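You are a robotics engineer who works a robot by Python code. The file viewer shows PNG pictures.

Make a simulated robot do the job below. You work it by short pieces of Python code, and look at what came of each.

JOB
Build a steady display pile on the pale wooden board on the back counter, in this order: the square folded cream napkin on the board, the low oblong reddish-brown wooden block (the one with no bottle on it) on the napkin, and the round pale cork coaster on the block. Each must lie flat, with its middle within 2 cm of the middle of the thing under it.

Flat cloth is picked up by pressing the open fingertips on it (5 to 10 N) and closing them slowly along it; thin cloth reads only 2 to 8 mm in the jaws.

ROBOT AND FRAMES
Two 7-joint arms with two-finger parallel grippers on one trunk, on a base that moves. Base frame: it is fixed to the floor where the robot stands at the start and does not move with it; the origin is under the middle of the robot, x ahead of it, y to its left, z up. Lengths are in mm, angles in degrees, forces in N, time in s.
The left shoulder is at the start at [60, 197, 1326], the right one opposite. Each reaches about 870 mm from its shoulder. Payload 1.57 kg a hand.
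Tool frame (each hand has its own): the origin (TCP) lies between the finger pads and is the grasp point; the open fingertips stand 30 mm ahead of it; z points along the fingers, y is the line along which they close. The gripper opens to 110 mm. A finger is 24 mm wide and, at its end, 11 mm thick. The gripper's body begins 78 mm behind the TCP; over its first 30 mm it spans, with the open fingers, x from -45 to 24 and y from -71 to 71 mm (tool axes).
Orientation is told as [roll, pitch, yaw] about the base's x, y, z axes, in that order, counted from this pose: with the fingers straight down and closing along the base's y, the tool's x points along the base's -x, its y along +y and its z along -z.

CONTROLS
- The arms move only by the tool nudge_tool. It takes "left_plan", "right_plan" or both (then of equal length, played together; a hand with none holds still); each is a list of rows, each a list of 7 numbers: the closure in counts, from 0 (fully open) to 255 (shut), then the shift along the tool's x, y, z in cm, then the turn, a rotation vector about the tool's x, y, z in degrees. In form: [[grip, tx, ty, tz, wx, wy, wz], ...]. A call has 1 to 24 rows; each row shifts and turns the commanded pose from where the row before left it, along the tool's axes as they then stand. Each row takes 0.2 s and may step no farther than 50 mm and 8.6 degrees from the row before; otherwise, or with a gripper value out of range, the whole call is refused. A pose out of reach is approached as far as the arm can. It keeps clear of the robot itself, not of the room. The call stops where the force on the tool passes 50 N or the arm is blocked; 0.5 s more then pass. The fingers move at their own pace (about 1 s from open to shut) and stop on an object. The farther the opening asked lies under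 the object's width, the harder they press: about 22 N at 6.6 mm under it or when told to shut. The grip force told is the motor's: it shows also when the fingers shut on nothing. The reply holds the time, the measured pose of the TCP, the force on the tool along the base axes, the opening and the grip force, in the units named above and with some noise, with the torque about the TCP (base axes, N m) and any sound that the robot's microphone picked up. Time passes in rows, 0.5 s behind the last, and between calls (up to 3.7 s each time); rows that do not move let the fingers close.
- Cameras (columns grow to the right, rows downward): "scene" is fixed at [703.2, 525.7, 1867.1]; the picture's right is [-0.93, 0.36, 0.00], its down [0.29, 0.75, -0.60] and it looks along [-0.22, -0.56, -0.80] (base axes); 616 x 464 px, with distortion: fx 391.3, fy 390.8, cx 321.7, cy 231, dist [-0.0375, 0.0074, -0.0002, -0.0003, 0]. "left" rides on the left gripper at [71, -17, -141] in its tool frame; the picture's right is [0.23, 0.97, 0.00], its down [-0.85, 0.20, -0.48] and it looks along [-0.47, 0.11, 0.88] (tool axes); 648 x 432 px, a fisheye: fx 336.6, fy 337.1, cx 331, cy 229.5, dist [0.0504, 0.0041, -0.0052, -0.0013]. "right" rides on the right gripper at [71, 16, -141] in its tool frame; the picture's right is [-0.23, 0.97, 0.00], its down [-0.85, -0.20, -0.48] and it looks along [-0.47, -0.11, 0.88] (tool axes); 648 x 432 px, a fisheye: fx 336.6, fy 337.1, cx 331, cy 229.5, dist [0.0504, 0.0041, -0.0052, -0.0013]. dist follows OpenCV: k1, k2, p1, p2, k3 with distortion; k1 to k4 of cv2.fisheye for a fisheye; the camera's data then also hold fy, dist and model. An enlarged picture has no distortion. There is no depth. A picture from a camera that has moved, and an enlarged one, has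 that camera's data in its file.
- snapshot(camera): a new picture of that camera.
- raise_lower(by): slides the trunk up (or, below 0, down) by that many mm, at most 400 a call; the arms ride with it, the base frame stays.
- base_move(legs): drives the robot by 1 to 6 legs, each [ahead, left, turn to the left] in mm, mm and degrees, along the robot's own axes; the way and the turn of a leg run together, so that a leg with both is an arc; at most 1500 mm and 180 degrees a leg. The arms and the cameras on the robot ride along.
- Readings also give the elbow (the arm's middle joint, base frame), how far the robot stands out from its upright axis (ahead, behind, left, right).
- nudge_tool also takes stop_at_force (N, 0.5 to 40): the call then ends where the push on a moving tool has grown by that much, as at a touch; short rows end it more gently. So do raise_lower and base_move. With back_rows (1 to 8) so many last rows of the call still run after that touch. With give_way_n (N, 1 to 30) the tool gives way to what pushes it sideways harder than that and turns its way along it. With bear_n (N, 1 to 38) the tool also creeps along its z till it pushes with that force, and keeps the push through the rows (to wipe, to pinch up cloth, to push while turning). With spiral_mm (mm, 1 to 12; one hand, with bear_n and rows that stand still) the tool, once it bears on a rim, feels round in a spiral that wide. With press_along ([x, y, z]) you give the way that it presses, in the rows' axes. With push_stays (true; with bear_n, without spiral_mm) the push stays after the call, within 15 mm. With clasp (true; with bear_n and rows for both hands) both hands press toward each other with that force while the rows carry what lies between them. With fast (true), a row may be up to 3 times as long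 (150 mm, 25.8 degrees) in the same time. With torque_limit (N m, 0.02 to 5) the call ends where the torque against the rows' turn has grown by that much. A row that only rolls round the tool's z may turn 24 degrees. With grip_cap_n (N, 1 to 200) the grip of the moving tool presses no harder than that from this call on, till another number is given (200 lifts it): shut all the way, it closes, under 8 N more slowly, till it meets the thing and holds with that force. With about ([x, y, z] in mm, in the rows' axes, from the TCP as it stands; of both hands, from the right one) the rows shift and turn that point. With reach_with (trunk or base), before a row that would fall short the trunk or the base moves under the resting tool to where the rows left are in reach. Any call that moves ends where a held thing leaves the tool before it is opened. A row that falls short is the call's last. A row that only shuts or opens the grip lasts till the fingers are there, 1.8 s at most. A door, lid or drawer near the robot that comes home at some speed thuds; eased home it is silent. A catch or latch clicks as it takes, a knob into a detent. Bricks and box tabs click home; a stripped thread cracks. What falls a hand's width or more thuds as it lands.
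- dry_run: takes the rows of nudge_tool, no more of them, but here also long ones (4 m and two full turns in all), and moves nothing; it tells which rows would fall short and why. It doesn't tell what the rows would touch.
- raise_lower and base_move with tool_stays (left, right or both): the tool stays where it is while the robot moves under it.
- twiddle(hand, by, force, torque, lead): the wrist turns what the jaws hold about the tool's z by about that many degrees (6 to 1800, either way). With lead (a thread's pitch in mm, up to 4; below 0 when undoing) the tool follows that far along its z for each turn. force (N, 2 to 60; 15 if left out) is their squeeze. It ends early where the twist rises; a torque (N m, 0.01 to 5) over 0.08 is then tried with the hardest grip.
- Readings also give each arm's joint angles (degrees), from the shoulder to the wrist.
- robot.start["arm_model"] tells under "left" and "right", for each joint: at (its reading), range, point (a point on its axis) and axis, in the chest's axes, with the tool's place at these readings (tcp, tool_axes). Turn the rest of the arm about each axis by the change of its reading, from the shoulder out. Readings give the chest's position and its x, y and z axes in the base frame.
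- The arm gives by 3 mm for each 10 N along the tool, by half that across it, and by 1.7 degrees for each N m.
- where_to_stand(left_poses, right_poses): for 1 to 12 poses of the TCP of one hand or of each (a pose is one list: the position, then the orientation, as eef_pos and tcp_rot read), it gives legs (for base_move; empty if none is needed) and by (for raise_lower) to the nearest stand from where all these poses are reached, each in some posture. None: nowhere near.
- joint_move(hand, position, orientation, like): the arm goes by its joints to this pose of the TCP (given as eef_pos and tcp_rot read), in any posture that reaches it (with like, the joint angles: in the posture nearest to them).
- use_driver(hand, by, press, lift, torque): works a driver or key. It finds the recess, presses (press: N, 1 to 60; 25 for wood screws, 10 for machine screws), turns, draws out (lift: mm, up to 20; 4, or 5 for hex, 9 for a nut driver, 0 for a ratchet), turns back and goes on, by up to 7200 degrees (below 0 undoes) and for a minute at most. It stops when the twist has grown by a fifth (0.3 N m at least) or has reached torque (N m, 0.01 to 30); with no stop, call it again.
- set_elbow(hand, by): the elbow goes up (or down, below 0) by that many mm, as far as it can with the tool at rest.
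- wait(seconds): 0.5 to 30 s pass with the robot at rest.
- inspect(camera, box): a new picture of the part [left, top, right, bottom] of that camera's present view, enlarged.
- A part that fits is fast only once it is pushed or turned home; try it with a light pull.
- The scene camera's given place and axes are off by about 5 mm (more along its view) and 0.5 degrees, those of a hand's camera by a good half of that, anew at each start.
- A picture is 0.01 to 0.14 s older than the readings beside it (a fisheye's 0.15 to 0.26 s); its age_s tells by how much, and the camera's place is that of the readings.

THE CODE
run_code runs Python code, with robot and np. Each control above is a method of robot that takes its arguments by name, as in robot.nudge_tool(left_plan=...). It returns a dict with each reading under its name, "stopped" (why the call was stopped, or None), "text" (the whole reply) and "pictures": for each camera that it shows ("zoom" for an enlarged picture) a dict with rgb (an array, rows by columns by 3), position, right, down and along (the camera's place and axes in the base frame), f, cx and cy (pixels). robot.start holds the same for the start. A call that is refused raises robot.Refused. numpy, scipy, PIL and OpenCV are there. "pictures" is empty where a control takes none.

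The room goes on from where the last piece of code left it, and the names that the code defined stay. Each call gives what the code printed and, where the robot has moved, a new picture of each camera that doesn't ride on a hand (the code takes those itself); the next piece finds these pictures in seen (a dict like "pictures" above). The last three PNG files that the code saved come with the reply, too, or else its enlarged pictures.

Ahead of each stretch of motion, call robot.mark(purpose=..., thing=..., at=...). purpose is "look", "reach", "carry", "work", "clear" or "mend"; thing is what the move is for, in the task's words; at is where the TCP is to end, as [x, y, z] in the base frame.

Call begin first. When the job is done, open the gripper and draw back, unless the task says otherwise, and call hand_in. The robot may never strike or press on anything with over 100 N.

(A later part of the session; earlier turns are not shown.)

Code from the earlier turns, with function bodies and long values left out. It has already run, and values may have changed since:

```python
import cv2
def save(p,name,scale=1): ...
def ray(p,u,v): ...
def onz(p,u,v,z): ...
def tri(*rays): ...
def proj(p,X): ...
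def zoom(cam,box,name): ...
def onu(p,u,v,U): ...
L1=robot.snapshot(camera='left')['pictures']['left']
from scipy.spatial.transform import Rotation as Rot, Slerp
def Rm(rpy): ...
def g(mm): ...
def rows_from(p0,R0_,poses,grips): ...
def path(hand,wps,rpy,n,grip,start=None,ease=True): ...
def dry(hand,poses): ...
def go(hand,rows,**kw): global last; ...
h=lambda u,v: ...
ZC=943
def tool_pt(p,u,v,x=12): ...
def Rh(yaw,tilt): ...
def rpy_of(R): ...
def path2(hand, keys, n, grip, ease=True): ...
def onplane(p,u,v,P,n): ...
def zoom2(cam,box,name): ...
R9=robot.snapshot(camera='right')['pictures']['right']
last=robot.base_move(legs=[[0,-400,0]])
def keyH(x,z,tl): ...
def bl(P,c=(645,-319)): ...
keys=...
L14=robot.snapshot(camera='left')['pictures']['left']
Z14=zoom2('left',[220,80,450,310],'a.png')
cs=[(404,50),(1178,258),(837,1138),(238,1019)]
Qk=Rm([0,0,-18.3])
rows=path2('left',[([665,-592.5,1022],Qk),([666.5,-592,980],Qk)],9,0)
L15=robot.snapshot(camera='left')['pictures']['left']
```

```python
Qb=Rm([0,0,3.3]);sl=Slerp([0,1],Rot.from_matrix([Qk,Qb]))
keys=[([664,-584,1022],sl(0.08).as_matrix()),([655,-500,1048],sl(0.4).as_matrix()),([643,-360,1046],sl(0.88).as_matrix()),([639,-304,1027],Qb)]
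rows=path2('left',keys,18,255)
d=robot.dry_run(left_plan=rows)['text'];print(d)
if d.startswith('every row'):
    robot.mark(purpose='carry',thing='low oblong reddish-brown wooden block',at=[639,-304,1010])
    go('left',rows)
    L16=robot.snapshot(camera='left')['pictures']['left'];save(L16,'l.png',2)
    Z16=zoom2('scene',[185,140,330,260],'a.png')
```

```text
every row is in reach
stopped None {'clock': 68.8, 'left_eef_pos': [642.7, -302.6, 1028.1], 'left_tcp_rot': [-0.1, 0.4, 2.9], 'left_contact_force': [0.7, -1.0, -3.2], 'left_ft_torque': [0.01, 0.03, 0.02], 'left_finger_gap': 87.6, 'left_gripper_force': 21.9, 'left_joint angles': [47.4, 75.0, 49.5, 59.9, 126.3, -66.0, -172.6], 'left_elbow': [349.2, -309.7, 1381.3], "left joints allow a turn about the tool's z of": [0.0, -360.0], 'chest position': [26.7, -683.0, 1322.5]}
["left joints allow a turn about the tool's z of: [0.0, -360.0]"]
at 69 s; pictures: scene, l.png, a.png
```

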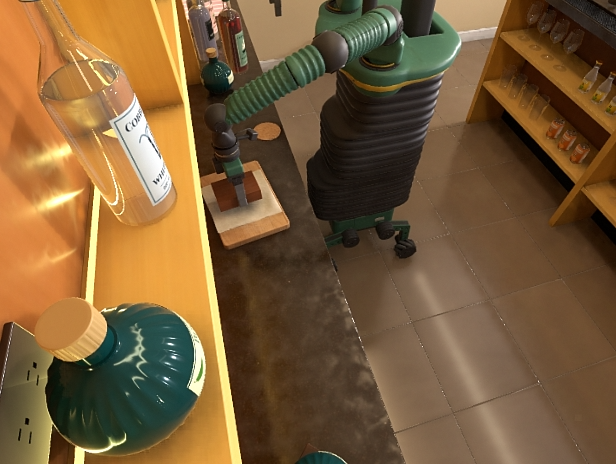

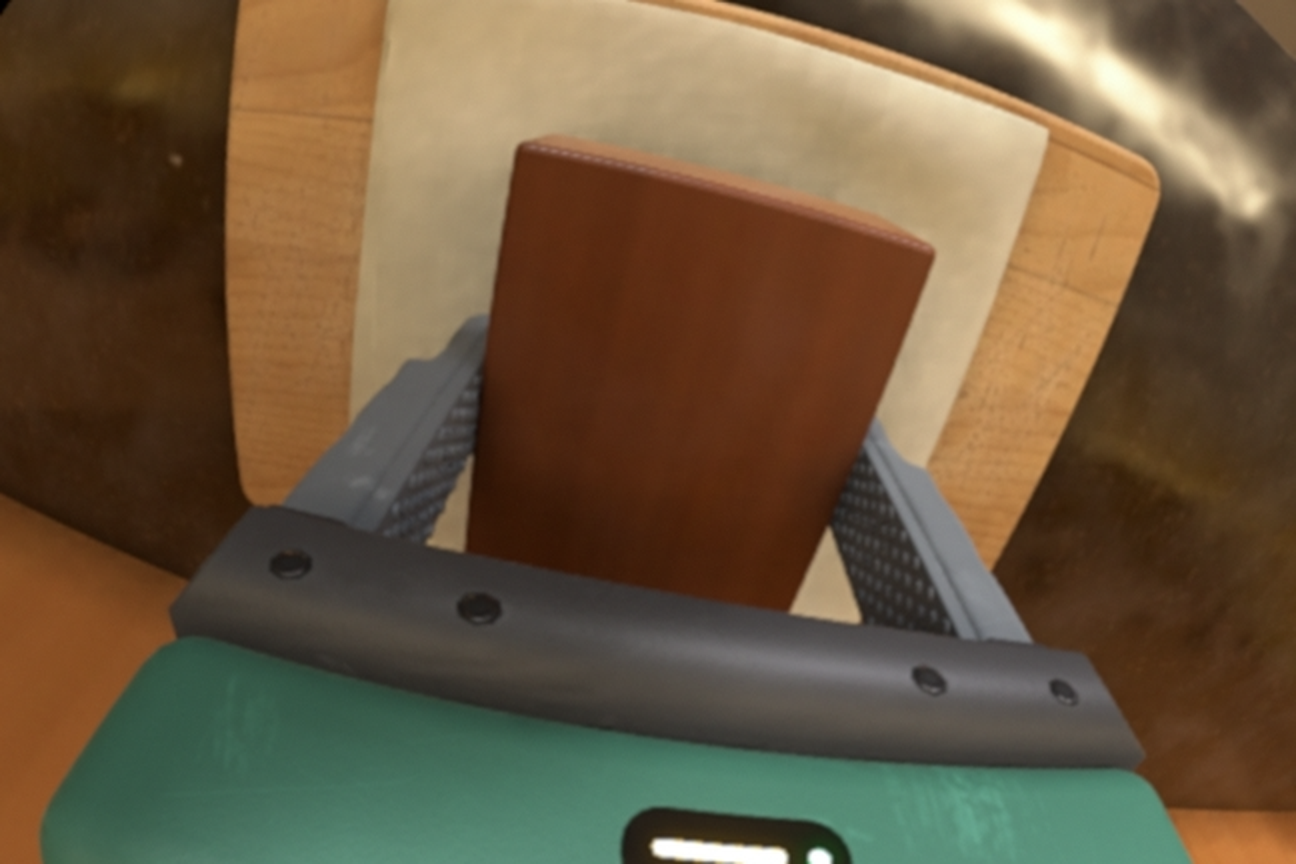

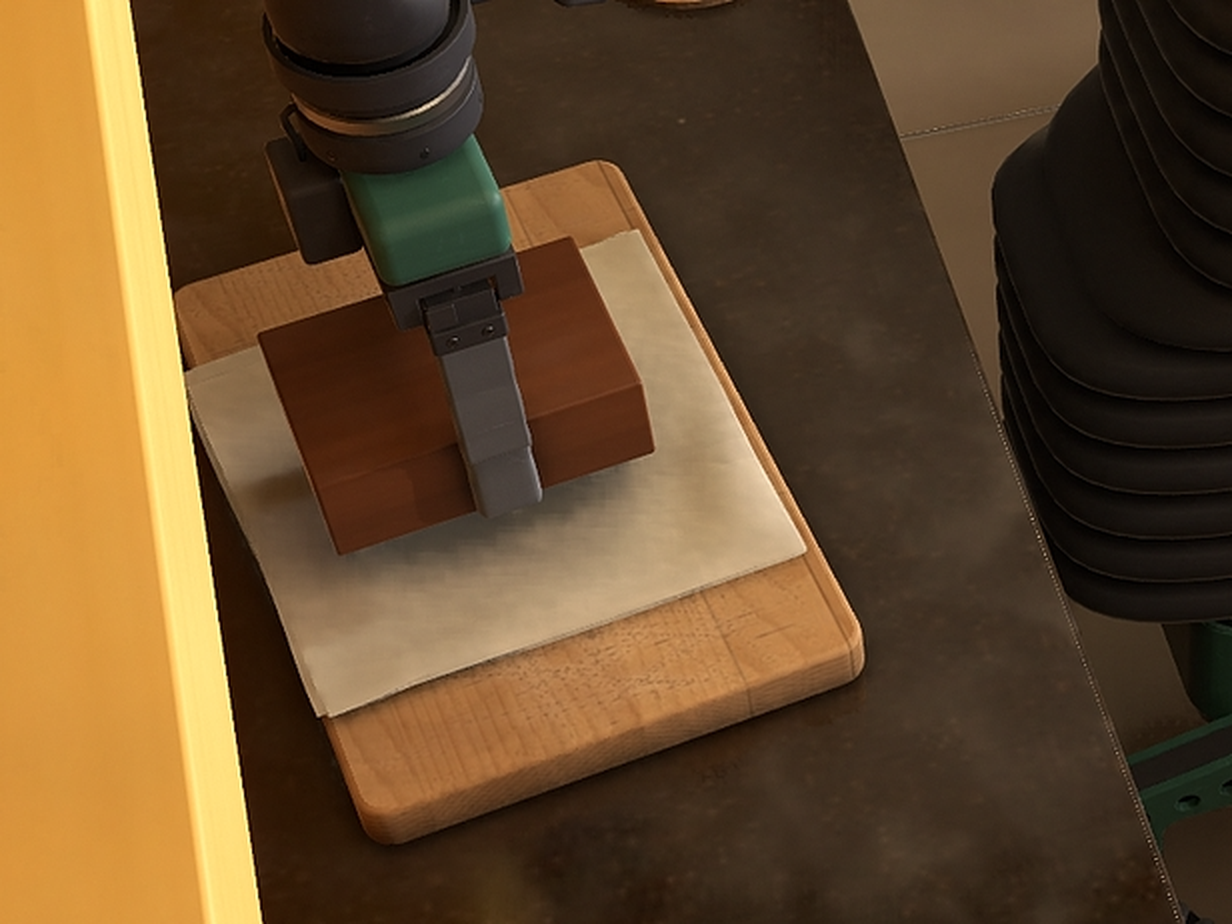

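```python
c=(642.7,-302.6)
print('nap',[bl(onz(L16,*h(*a),966),c) for a in [(386,10),(366,200),(349,420),(1049,130),(985,330),(928,465),(640,3),(850,55)]])
print('board',[bl(onz(L16,*h(*a),963),c) for a in [(231,110),(228,350),(1120,305),(1030,500)]])
print('blk',[bl(onz(L16,*h(*a),1029),c) for a in [(517,144),(937,250),(467,548),(790,608)]])
print('scene blk',[bl(onz(Z16,*h(*a),946+23)) for a in [(339,555),(655,451)]],[bl(onz(Z16,*h(*a),946+63)) for a in [(257,334),(573,236),(642,383)]])
print(dry('left',[[640,-304,1008,0,0,3.3],[640,-304,1062,0,0,3.3]]))
```

```text
nap [array([ -91.5, -103.4]), array([ -33.6, -101.8]), array([  43.4, -103.9]), array([-105.2,   99.1]), array([-36.7, 101.1]), array([ 15.7, 100.6]), array([-104. ,  -30.5]), array([-104.9,   30.7])]
board [array([ -57.2, -155.4]), array([  27. , -155.1]), array([-60.5, 152.6]), array([ 21.8, 152.4])]
blk [array([-61.5, -44.4]), array([-61.1,  46.3]), array([ 38.5, -44.2]), array([39., 44.])]
scene blk [array([73.4, 45.5]), array([-55.9,  45.6])] [array([ 73.3, -41.7]), array([-56.8, -41.9]), array([-55.7,  45.7])]
every row is in reach
at 69 s; pictures: scene
```

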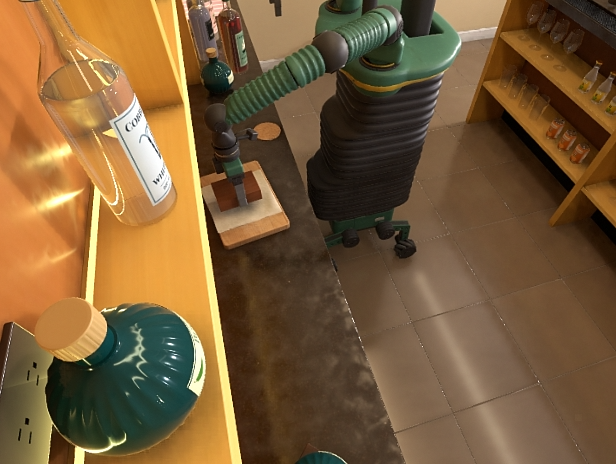

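```python
Qc=Rm(last['left_tcp_rot'])
rows=path2('left',[([636.5,-304.5,1017],Qc),([636.3,-304.5,1002],Qc)],12,255,ease=False)
go('left',rows,stop_at_force=5)
Z17=zoom2('scene',[185,140,330,260],'a.png')
```

```text
stopped stopped in row 10 (left hand): the force on the tool changed by as much as was asked; the commanded pose now lies on the row's line, as far along as the tool got {'clock': 71.2, 'left_eef_pos': [636.3, -305.4, 1010.8], 'left_tcp_rot': [0.0, 0.5, 2.9], 'left_contact_force': [0.5, -0.3, -1.5], 'left_ft_torque': [0.03, -0.03, 0.0], 'left_finger_gap': 87.6, 'left_gripper_force': 22.1, 'left_joint angles': [48.0, 75.7, 48.9, 62.3, 125.2, -63.7, -171.2], 'left_elbow': [348.8, -306.9, 1378.4], "left joints allow a turn about the tool's z of": [0.0, -360.0], 'chest position': [26.7, -683.4, 1322.5]}
["left joints allow a turn about the tool's z of: [0.0, -360.0]", "stopped in row 10 (left hand): the force on the tool changed by as much as was asked; the commanded pose now lies on the row's line, as far along as the tool got"]
at 71 s; pictures: scene, a.png
```

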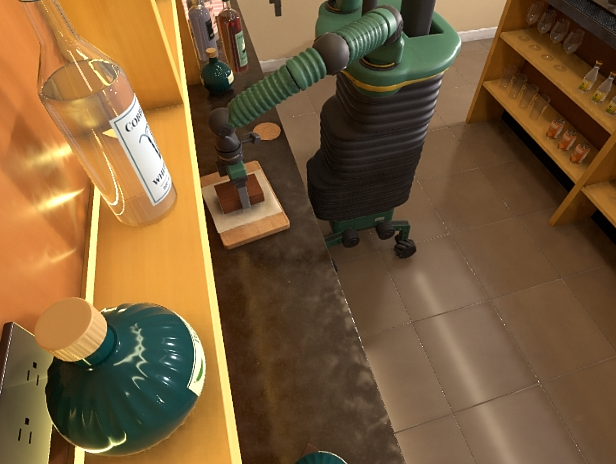

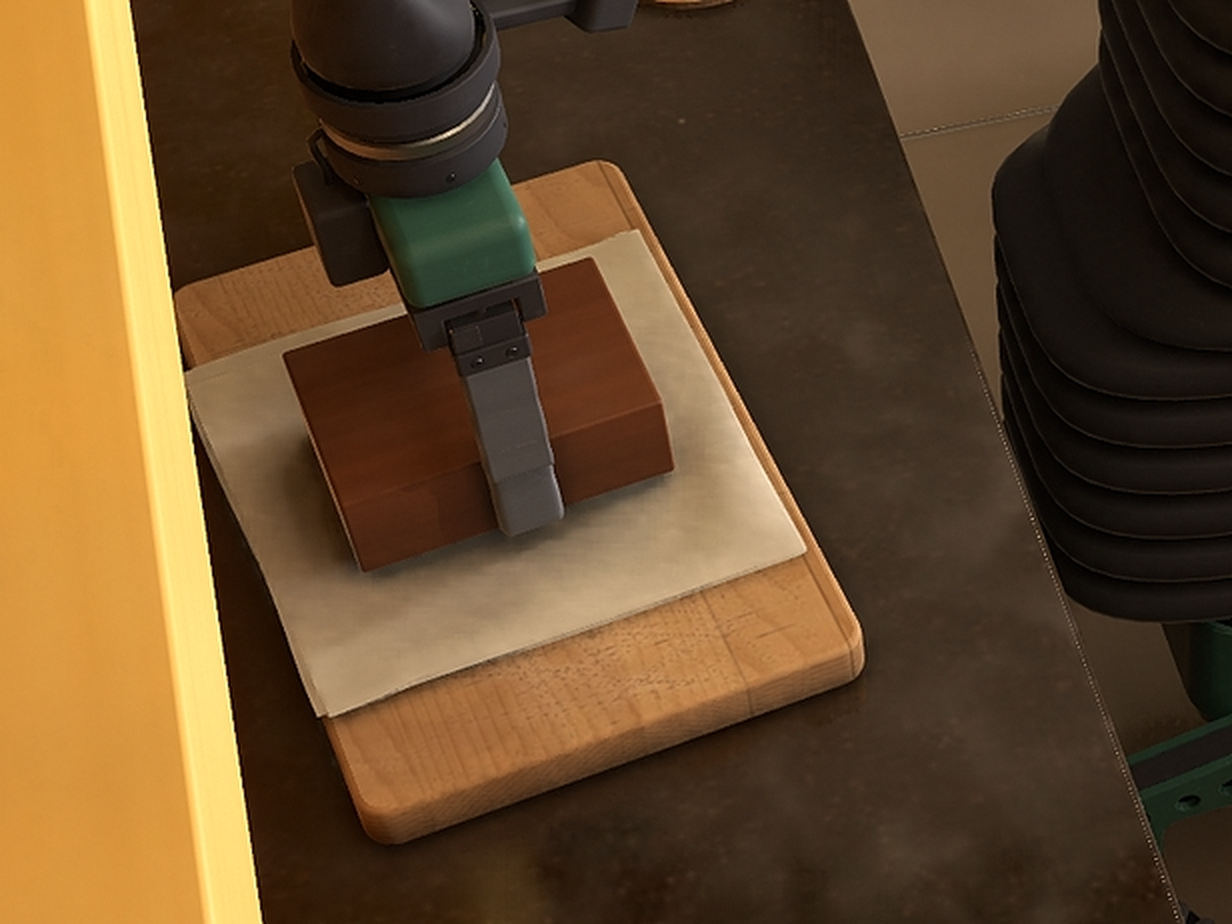

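```python
def circle(p,seed,z,thr=None,rad=60):
    im=p['rgb'].astype(float);R_=cv2.GaussianBlur(im[...,0],(0,0),0.8)
    u,v=map(int,seed);inside=np.median(R_[v-8:v+8,u-8:u+8])
    m=(R_>(thr or inside*0.68)).astype(np.uint8)
    m=cv2.morphologyEx(m,cv2.MORPH_CLOSE,np.ones((3,3),np.uint8))
    n,lab=cv2.connectedComponents(m);cs,_=cv2.findContours((lab==lab[v,u]).astype(np.uint8),cv2.RETR_EXTERNAL,cv2.CHAIN_APPROX_NONE)
    P=np.array([onz(p,a,b,z)[:2] for a,b in max(cs,key=len)[:,0]])
    from scipy.optimize import least_squares
    s=least_squares(lambda x:np.linalg.norm(P-x[:2],axis=1)-x[2],[*onz(p,u,v,z)[:2],50],loss='cauchy',f_scale=0.7)
    return s.x,np.median(abs(s.fun))
cc=circle(R9,h(793,433),948);print(cc)
print(onz(L1,*h(37,130),948),onz(L1,*h(5,78),948),onz(L1,*h(8,191),948))
cx_,cy_=cc[0][:2]
robot.mark(purpose='clear',thing='low oblong reddish-brown wooden block',at=[634,-307,1058])
go('left',[[g(98),0,0,0,0,0,0],[0,0,0,0,0,0,0],[0,0,0,0,0,0,0]])
Qo=Rm([0,0,0])
keys=[([635.5,-305.6,1050],Rm([0,0,3.3])),([600,-345,1072],Rm([0,0,3.3])),([500,-540,1055],Rm([0,0,1])),([cx_-3,cy_,1015],Qo)]
rows=path2('left',keys,20,0)
d=robot.dry_run(left_plan=rows)['text'];print(d)
if d.startswith('every row') and last['left_finger_gap']>105:
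    robot.mark(purpose='reach',thing='round pale cork coaster',at=[float(cx_),float(cy_),974])
    go('left',rows)
    L18=robot.snapshot(camera='left')['pictures']['left'];save(L18,'l.png',2)
    Z18l=zoom2('left',[205,70,465,310],'b.png')
    Z18=zoom2('scene',[185,100,330,260],'a.png')
```

```text
(array([ 467. , -615.9,   49. ]), np.float64(0.3556746949856304))
[ 461.7 -569.   948. ] [ 412.7 -610.8  948. ] [ 511.5 -616.4  948. ]
stopped None {'clock': 73.0, 'left_eef_pos': [634.4, -307.4, 1011.4], 'left_tcp_rot': [-0.1, 0.6, 2.9], 'left_contact_force': [0.6, 0.0, 0.3], 'left_mean force': [-0.13, -0.11, -0.1], 'left_ft_torque': [0.0, 0.03, 0.03], 'left_finger_gap': 109.8, 'left_gripper_force': 0.1, 'left_joint angles': [48.1, 75.7, 49.0, 62.4, 125.2, -63.8, -171.2], 'left_elbow': [348.8, -306.9, 1378.4], "left joints allow a turn about the tool's z of": [0.0, -360.0], 'chest position': [26.9, -683.1, 1322.6]}
["left joints allow a turn about the tool's z of: [0.0, -360.0]"]
every row is in reach
stopped None {'clock': 78.1, 'left_eef_pos': [465.8, -616.0, 1014.6], 'left_tcp_rot': [0.3, -0.2, 0.0], 'left_contact_force': [-1.0, -0.2, 0.2], 'left_ft_torque': [0.01, 0.01, 0.02], 'left_finger_gap': 109.8, 'left_gripper_force': 0.0, 'left_joint angles': [26.0, 54.5, 47.2, 116.7, 114.0, -41.1, -108.8], 'left_elbow': [361.6, -426.7, 1483.2], "left joints allow a turn about the tool's z of": [70.0, -320.0], 'chest position': [26.8, -684.3, 1321.8]}
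["left joints allow a turn about the tool's z of: [70.0, -320.0]"]
at 78 s; pictures: scene, l.png, b.png, a.png
```

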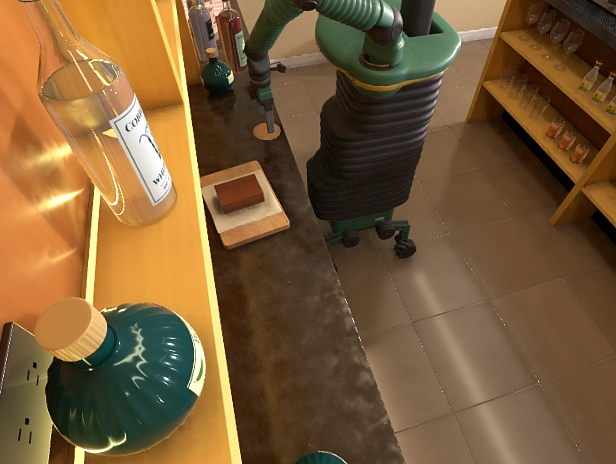

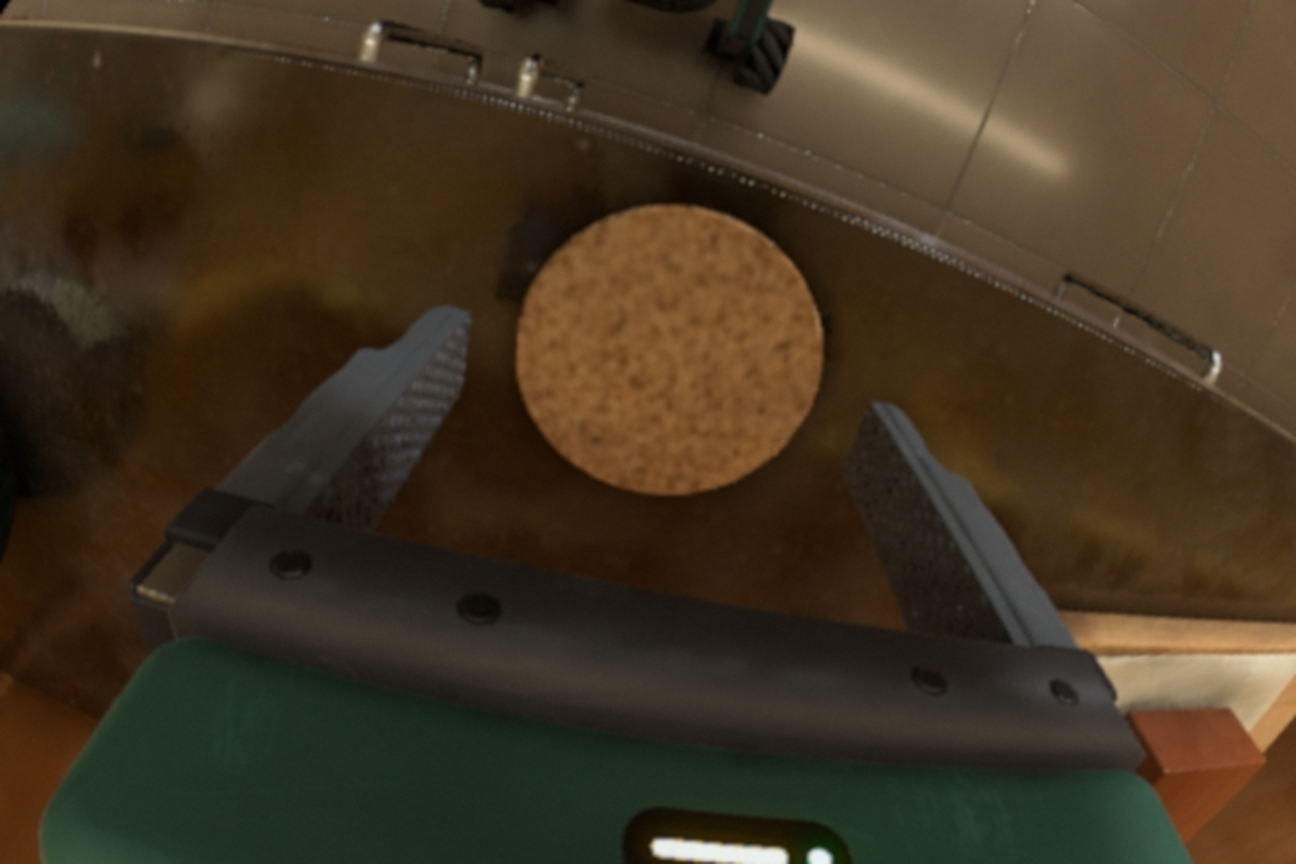

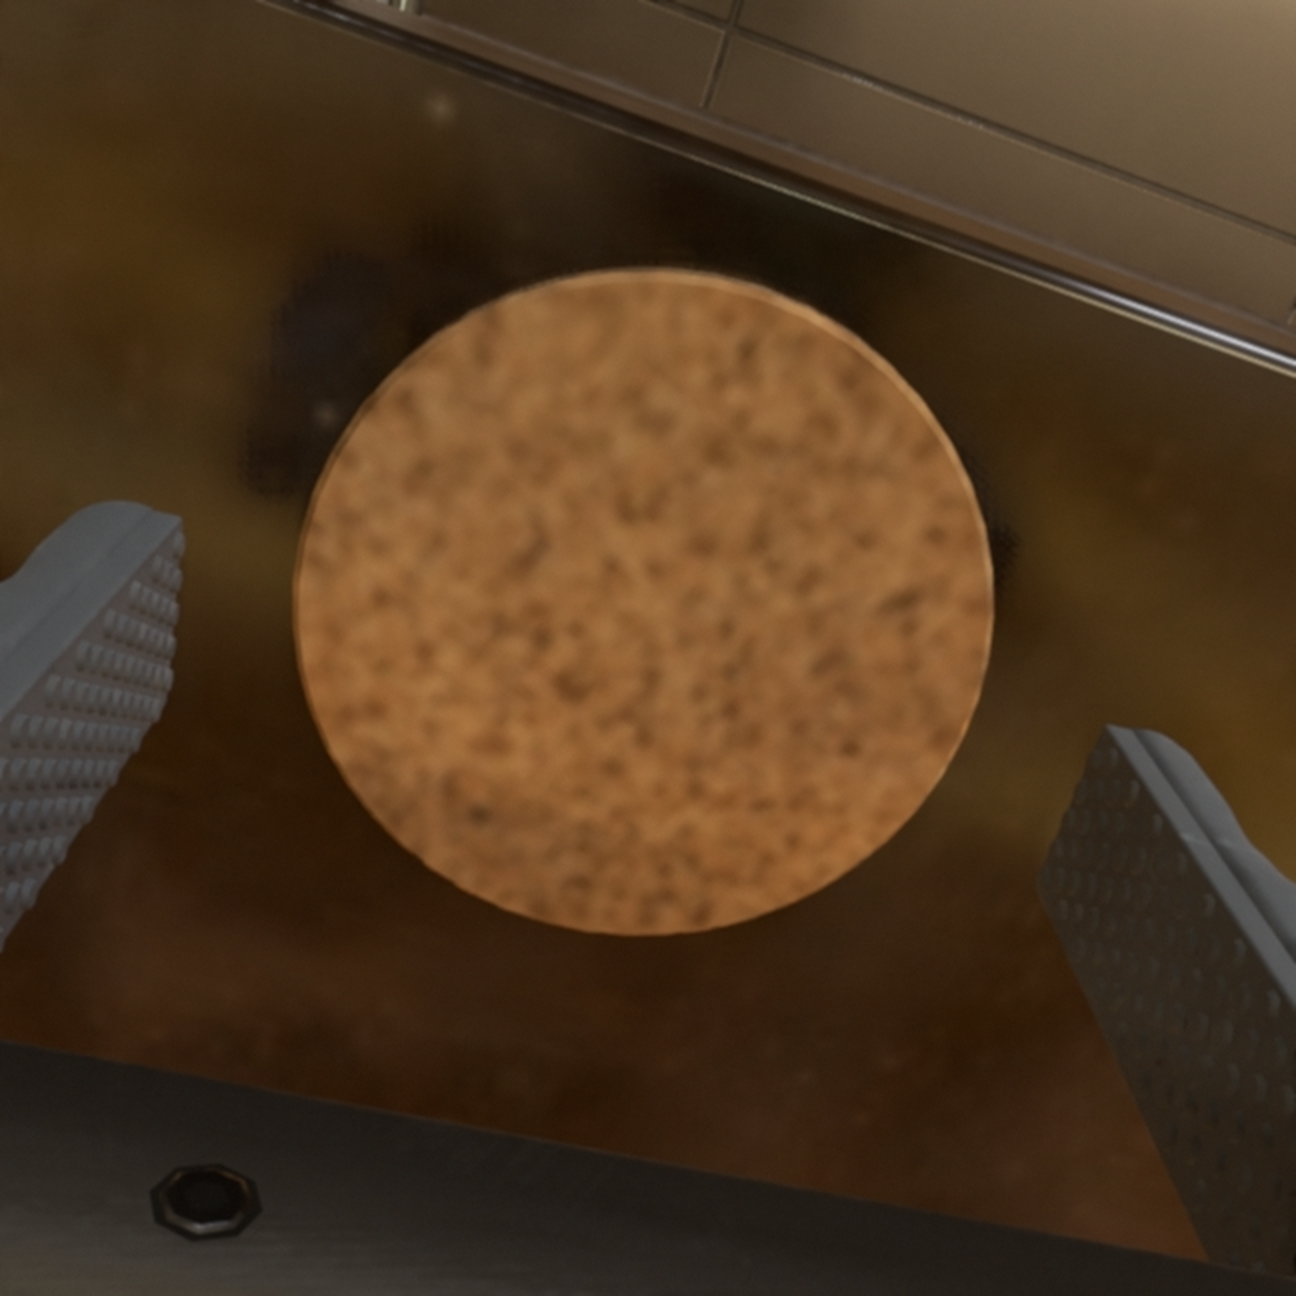

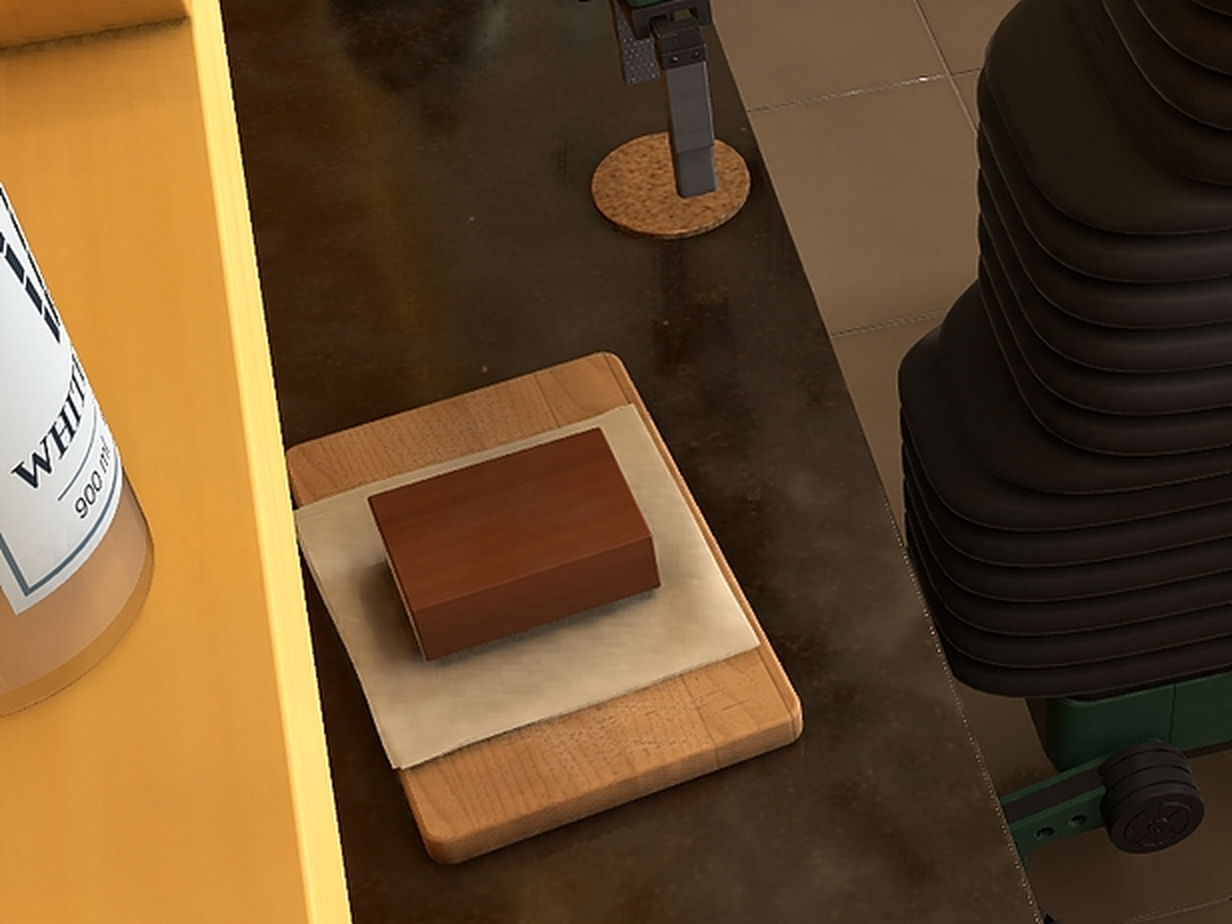

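```python
for z in (946,948,950): print(circle(Z18l,h(645,600),z,thr=95))
def tool_z(p,u,v,z=30):
    o,d=ray(p,u,v);R=Rm(last['left_tcp_rot']);o=R.T@(o-np.array(last['left_eef_pos']));d=R.T@d
    return o+d*(z-o[2])/d[2]
T=np.array([tool_z(Z18l,*h(*a)) for a in [(181,517),(170,700),(1108,724),(1038,885)]]);print(T,T.mean(0))
print(Z18l['position'],L18['position'],circle(L18,h(670,350),948,thr=100))
```

```text
(array([ 469.1, -611.8,   50.9]), np.float64(0.10895229554956742))
(array([ 468.4, -612. ,   50.4]), np.float64(0.10796541844530694))
(array([ 467.6, -612.2,   49.9]), np.float64(0.10697777154184962))
[[ 12.9 -55.2  30. ]
 [-10.2 -54.4  30. ]
 [ 13.1  58.2  30. ]
 [-10.4  58.   30. ]] [ 1.4  1.6 30. ]
[ 393.9 -633.3 1154.1] [ 393.9 -633.3 1154.1] (array([ 467.9, -612.3,   49.6]), np.float64(0.22090035977792866))
at 78 s; pictures: none, as the robot has not moved
```

```python
Qc=Rm([0.15,-0.1,0])
rows=path2('left',[([468.3,-614,990],Qc),([468.3,-614,980],Qc)],6,0,ease=False)+[[0,0,0,0.15,0,0,0]]*8
go('left',rows,stop_at_force=3)
L19=robot.snapshot(camera='left')['pictures']['left'];save(L19,'l.png',2)
Z19=zoom2('scene',[235,100,300,155],'a.png')
```

```text
stopped stopped in row 11 (left hand): the force on the tool changed by as much as was asked; the commanded pose now lies on the row's line, as far along as the tool got {'clock': 81.1, 'left_eef_pos': [466.8, -613.7, 975.2], 'left_tcp_rot': [0.0, -0.1, 0.1], 'left_contact_force': [0.6, -0.4, 0.4], 'left_ft_torque': [0.05, 0.03, 0.01], 'left_finger_gap': 110.0, 'left_gripper_force': 0.1, 'left_joint angles': [23.2, 59.7, 42.3, 114.6, 108.2, -37.7, -105.4], 'left_elbow': [377.7, -428.4, 1456.5], "left joints allow a turn about the tool's z of": [70.0, -320.0], 'chest position': [26.7, -684.4, 1321.8]}
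["left joints allow a turn about the tool's z of: [70.0, -320.0]", "stopped in row 11 (left hand): the force on the tool changed by as much as was asked; the commanded pose now lies on the row's line, as far along as the tool got"]
at 81 s; pictures: scene, l.png, a.png
```

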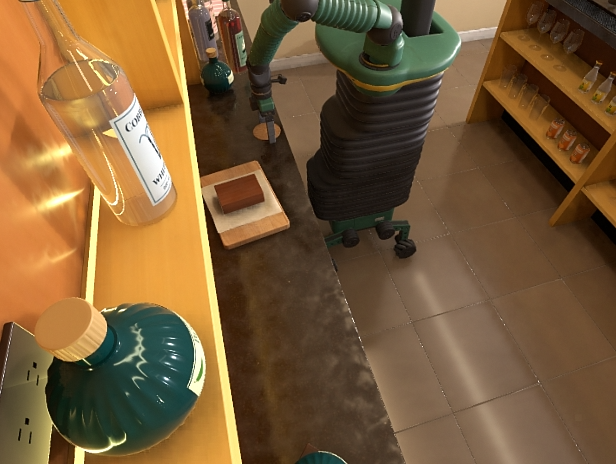

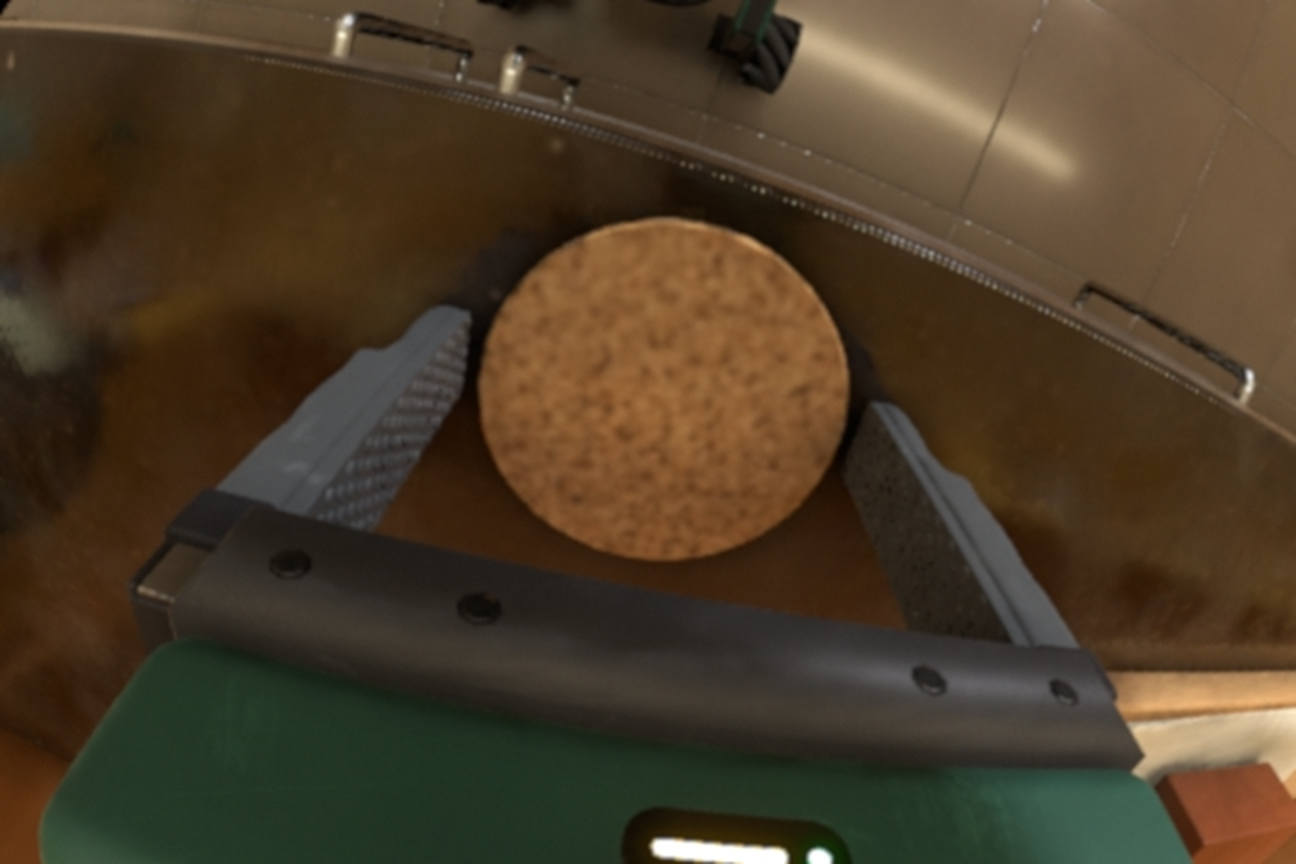

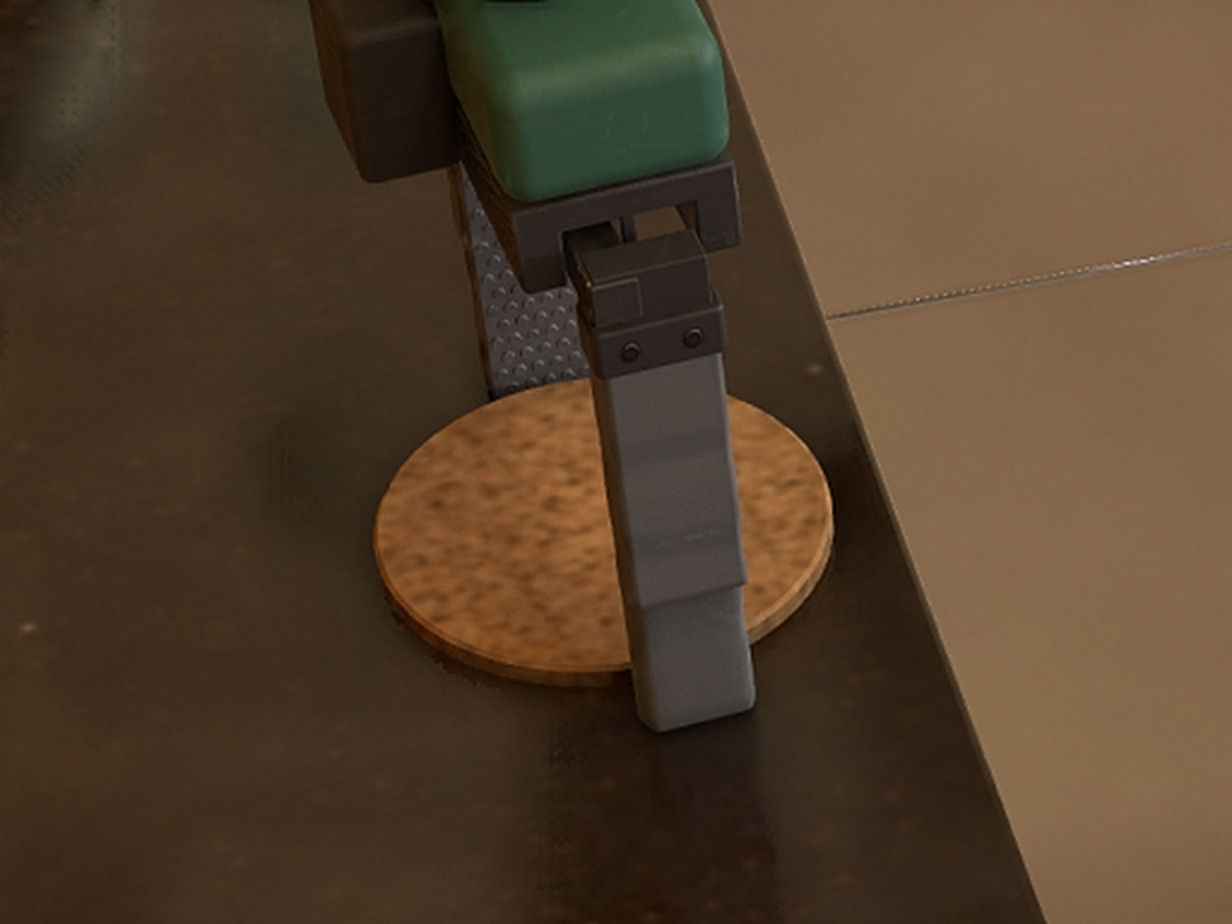

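```python
go('left',[[g(104),0,0,0,0,0,0],[g(98),0,0,0,0,0,0],[255,0,0,0,0,0,0]],grip_cap_n=12)
if 94<last['left_finger_gap']<103:
    Qe=Rm([0,0,14])
    keys=[([468,-611,1005],Rm([0,0,0.5])),([505,-540,1062],Rm([0,0,4])),([595,-380,1078],Rm([0,0,11])),([636.5,-306,1060],Qe)]
    rows=path2('left',keys,20,255)
    d=robot.dry_run(left_plan=rows)['text'];print(d)
    if d.startswith('every row'):
        robot.mark(purpose='carry',thing='round pale cork coaster',at=[636,-306,1045])
        go('left',rows)
L20=robot.snapshot(camera='left')['pictures']['left'];save(L20,'l.png',2)
Z20=zoom2('scene',[185,135,330,260],'a.png')
```

```text
stopped None {'clock': 82.2, 'left_eef_pos': [468.2, -613.7, 975.0], 'left_tcp_rot': [0.1, -0.1, 0.1], 'left_contact_force': [0.4, 0.4, 1.3], 'left_mean force': [-0.27, 0.15, 1.49], 'left_ft_torque': [-0.05, 0.0, -0.07], 'left_finger_gap': 98.5, 'left_gripper_force': 10.5, 'left_joint angles': [23.1, 59.7, 42.3, 114.4, 108.2, -37.8, -105.5], 'left_elbow': [377.8, -430.8, 1457.6], "left joints allow a turn about the tool's z of": [70.0, -320.0], 'chest position': [26.6, -684.4, 1321.8]}
["left joints allow a turn about the tool's z of: [70.0, -320.0]"]
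every row is in reach
stopped None {'clock': 87.2, 'left_eef_pos': [636.0, -304.6, 1058.9], 'left_tcp_rot': [-0.1, -0.1, 14.0], 'left_contact_force': [0.6, -0.1, -0.5], 'left_ft_torque': [0.0, -0.01, -0.01], 'left_finger_gap': 98.5, 'left_gripper_force': 10.7, 'left_joint angles': [49.7, 70.8, 51.5, 64.3, 126.8, -67.0, -160.1], 'left_elbow': [338.9, -302.5, 1404.1], "left joints allow a turn about the tool's z of": [10.0, -350.0], 'chest position': [26.6, -682.8, 1322.2]}
["left joints allow a turn about the tool's z of: [10.0, -350.0]"]
at 87 s; pictures: scene, l.png, a.png
```

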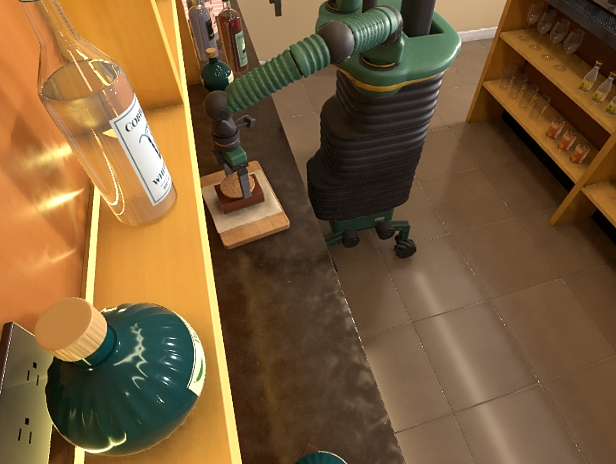

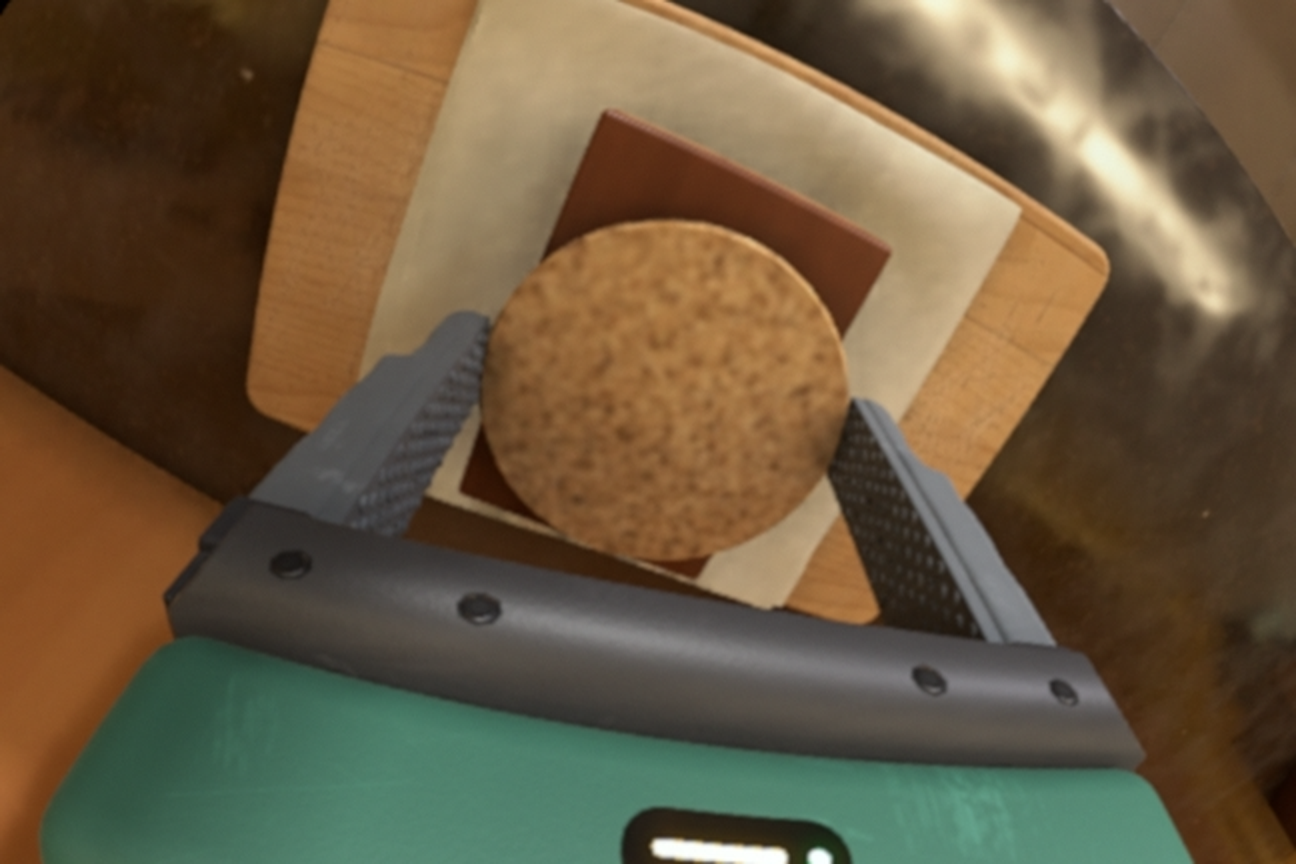

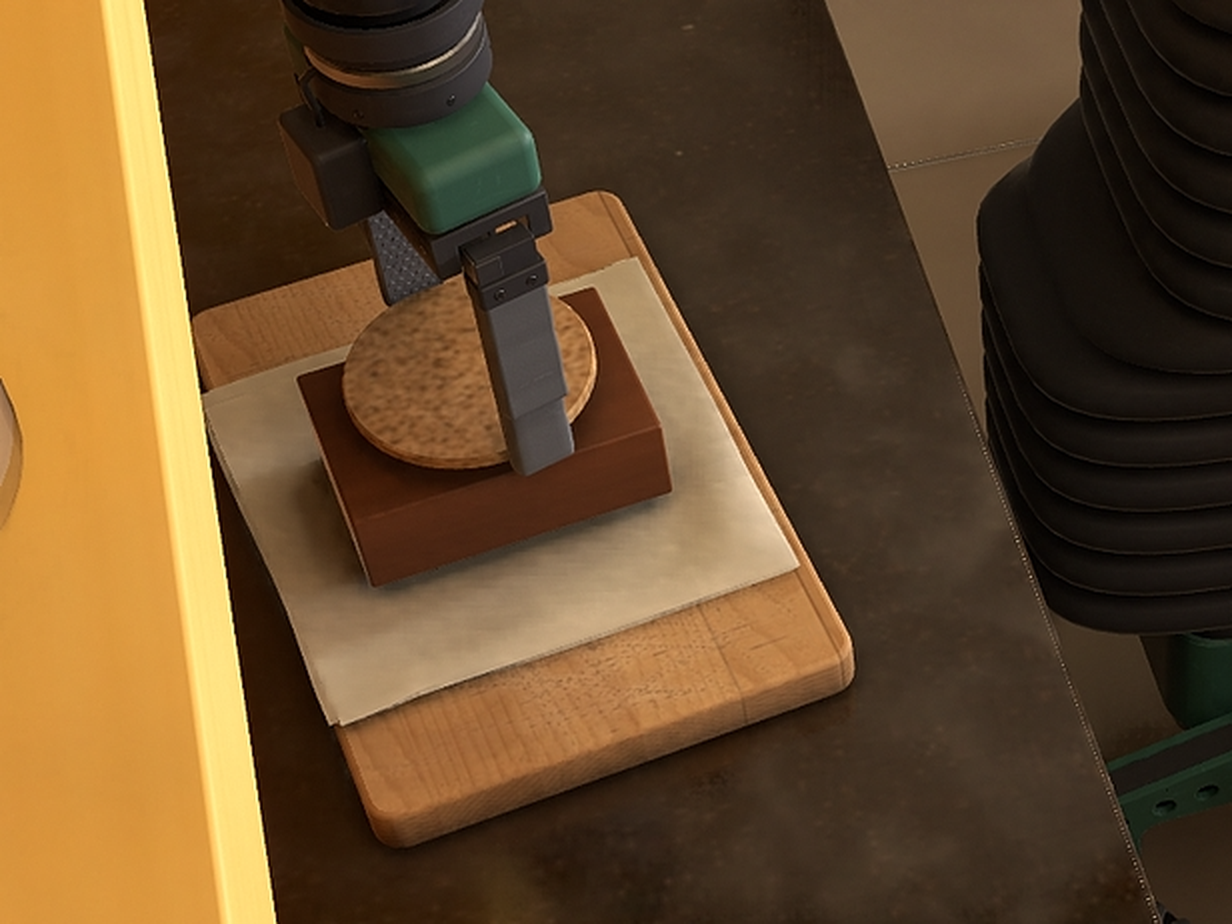

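```python
from scipy.optimize import least_squares
C=np.array([onz(L20,*h(*a),1012) for a in [(605,109),(892,252),(697,580),(459,492)]]);print(C.mean(0),np.linalg.norm(C-np.roll(C,1,0),axis=1))
P=np.array([onz(L20,*h(*a),1033)[:2] for a in [(668,220),(849,390),(665,561),(481,390),(543,263),(800,503),(530,510)]])
s=least_squares(lambda x:np.linalg.norm(P-x[:2],axis=1)-x[2],[636,-305,50]);print(s.x,s.fun)
off=C.mean(0)[:2]-s.x[:2];print(off)
if np.linalg.norm(off)<8:
    p=np.array(last['left_eef_pos']);Qc=Rm(last['left_tcp_rot'])
    rows=path2('left',[([p[0]+off[0],p[1]+off[1],1050],Qc)],3,255,ease=False)+[[255,0,0,0.15,0,0,0]]*8
    go('left',rows,stop_at_force=2.5)
    Z21=zoom2('scene',[200,150,290,230],'a.png')
```

```text
[ 638.2 -305.1 1012. ] [129.6  89.4 128.6  88.7]
[ 638.4 -303.    51. ] [ 0.3  0.2  0.2 -0.6 -0.1 -0.6  0.5]
[-0.2 -2.1]
stopped stopped in row 9 (left hand): the force on the tool changed by as much as was asked; the commanded pose now lies on the row's line, as far along as the tool got {'clock': 89.5, 'left_eef_pos': [635.2, -307.7, 1043.4], 'left_tcp_rot': [-0.1, -0.1, 14.0], 'left_contact_force': [0.6, 0.3, 1.1], 'left_ft_torque': [-0.02, 0.01, -0.03], 'left_finger_gap': 98.5, 'left_gripper_force': 10.9, 'left_joint angles': [49.5, 72.0, 51.0, 64.8, 125.9, -65.5, -159.4], 'left_elbow': [339.4, -304.9, 1398.8], "left joints allow a turn about the tool's z of": [10.0, -340.0], 'chest position': [26.5, -682.8, 1322.2]}
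["left joints allow a turn about the tool's z of: [10.0, -340.0]", "stopped in row 9 (left hand): the force on the tool changed by as much as was asked; the commanded pose now lies on the row's line, as far along as the tool got"]
at 89 s; pictures: scene, a.png
```

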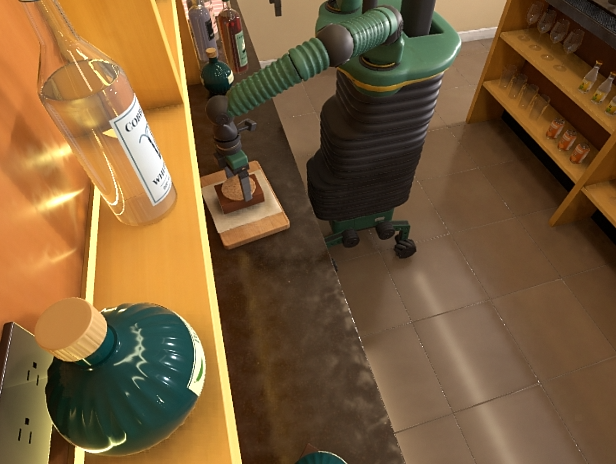

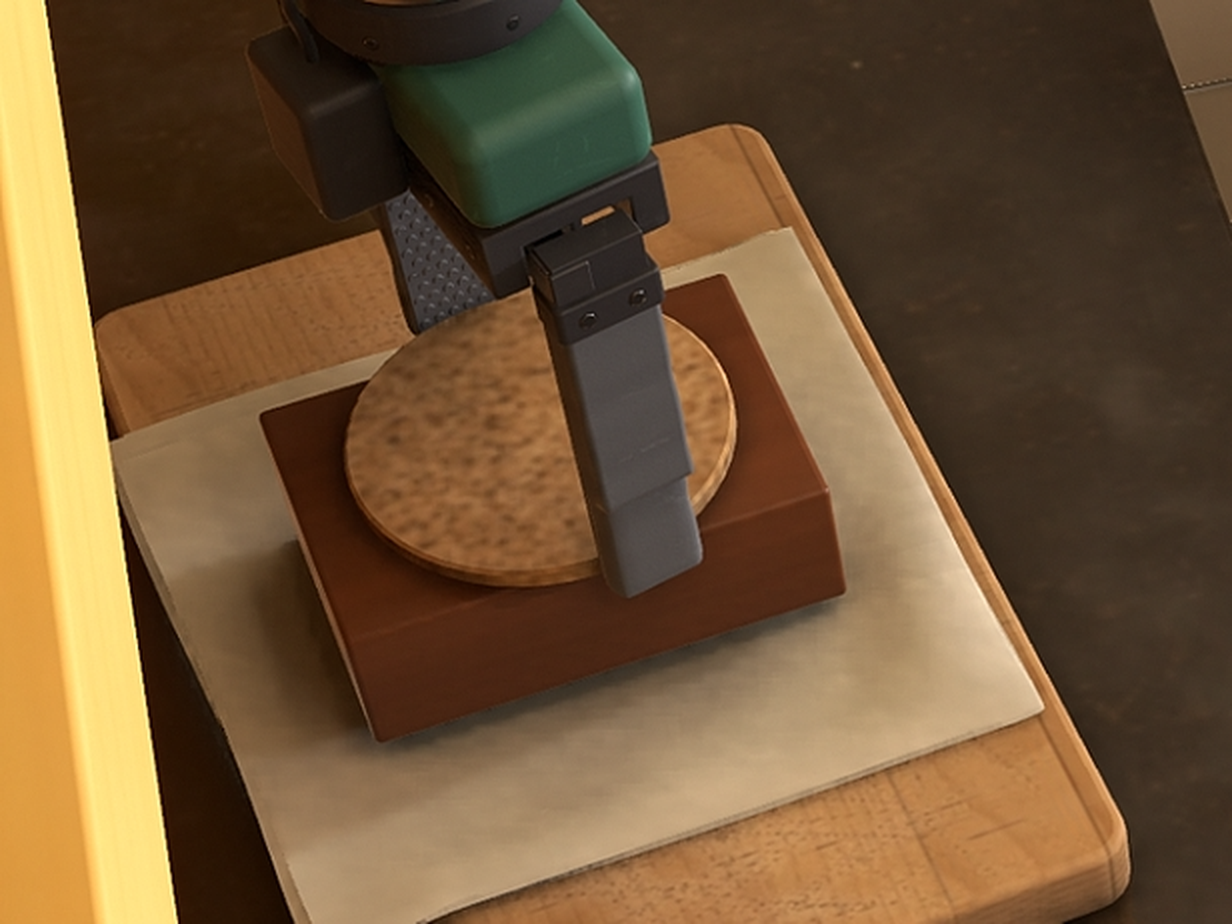

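```python
robot.mark(purpose='clear',thing='round pale cork coaster',at=[520,-325,1170])
go('left',[[g(105),0,0,0,0,0,0],[0,0,0,0,0,0,0],[0,0,0,0,0,0,0]])
if last['left_finger_gap']>107:
    p=np.array(last['left_eef_pos']);Qc=Rm(last['left_tcp_rot'])
    rows=path2('left',[([p[0]-1,p[1],1068],Qc),([580,-316,1105],Qc),([520,-325,1170],Qc)],11,0)
    d=robot.dry_run(left_plan=rows)['text'];print(d)
    if d.startswith('every row'): go('left',rows)
Z22l=zoom2('left',[180,90,500,320],'b.png')
Z22=zoom2('scene',[185,135,330,260],'a.png')
```

```text
stopped None {'clock': 90.4, 'left_eef_pos': [636.3, -309.0, 1043.9], 'left_tcp_rot': [-0.2, 0.0, 14.0], 'left_contact_force': [-0.1, 0.8, -0.5], 'left_mean force': [0.07, 0.14, -0.13], 'left_ft_torque': [0.01, 0.01, 0.03], 'left_finger_gap': 109.9, 'left_gripper_force': 0.0, 'left_joint angles': [49.4, 72.1, 51.0, 64.6, 126.0, -65.7, -159.5], 'left_elbow': [340.0, -303.1, 1400.6], "left joints allow a turn about the tool's z of": [10.0, -340.0], 'chest position': [26.5, -682.8, 1322.2]}
["left joints allow a turn about the tool's z of: [10.0, -340.0]"]
every row is in reach
stopped None {'clock': 93.0, 'left_eef_pos': [519.3, -324.8, 1170.1], 'left_tcp_rot': [-0.1, -0.1, 14.0], 'left_contact_force': [-0.5, 0.0, 0.3], 'left_ft_torque': [0.0, 0.01, -0.03], 'left_finger_gap': 109.9, 'left_gripper_force': 0.1, 'left_joint angles': [71.5, 46.1, 63.1, 99.1, 134.6, -64.2, -154.4], 'left_elbow': [227.8, -291.6, 1526.4], "left joints allow a turn about the tool's z of": [30.0, -340.0], 'chest position': [25.6, -682.2, 1322.4]}
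["left joints allow a turn about the tool's z of: [30.0, -340.0]"]
at 93 s; pictures: scene, b.png, a.png
```

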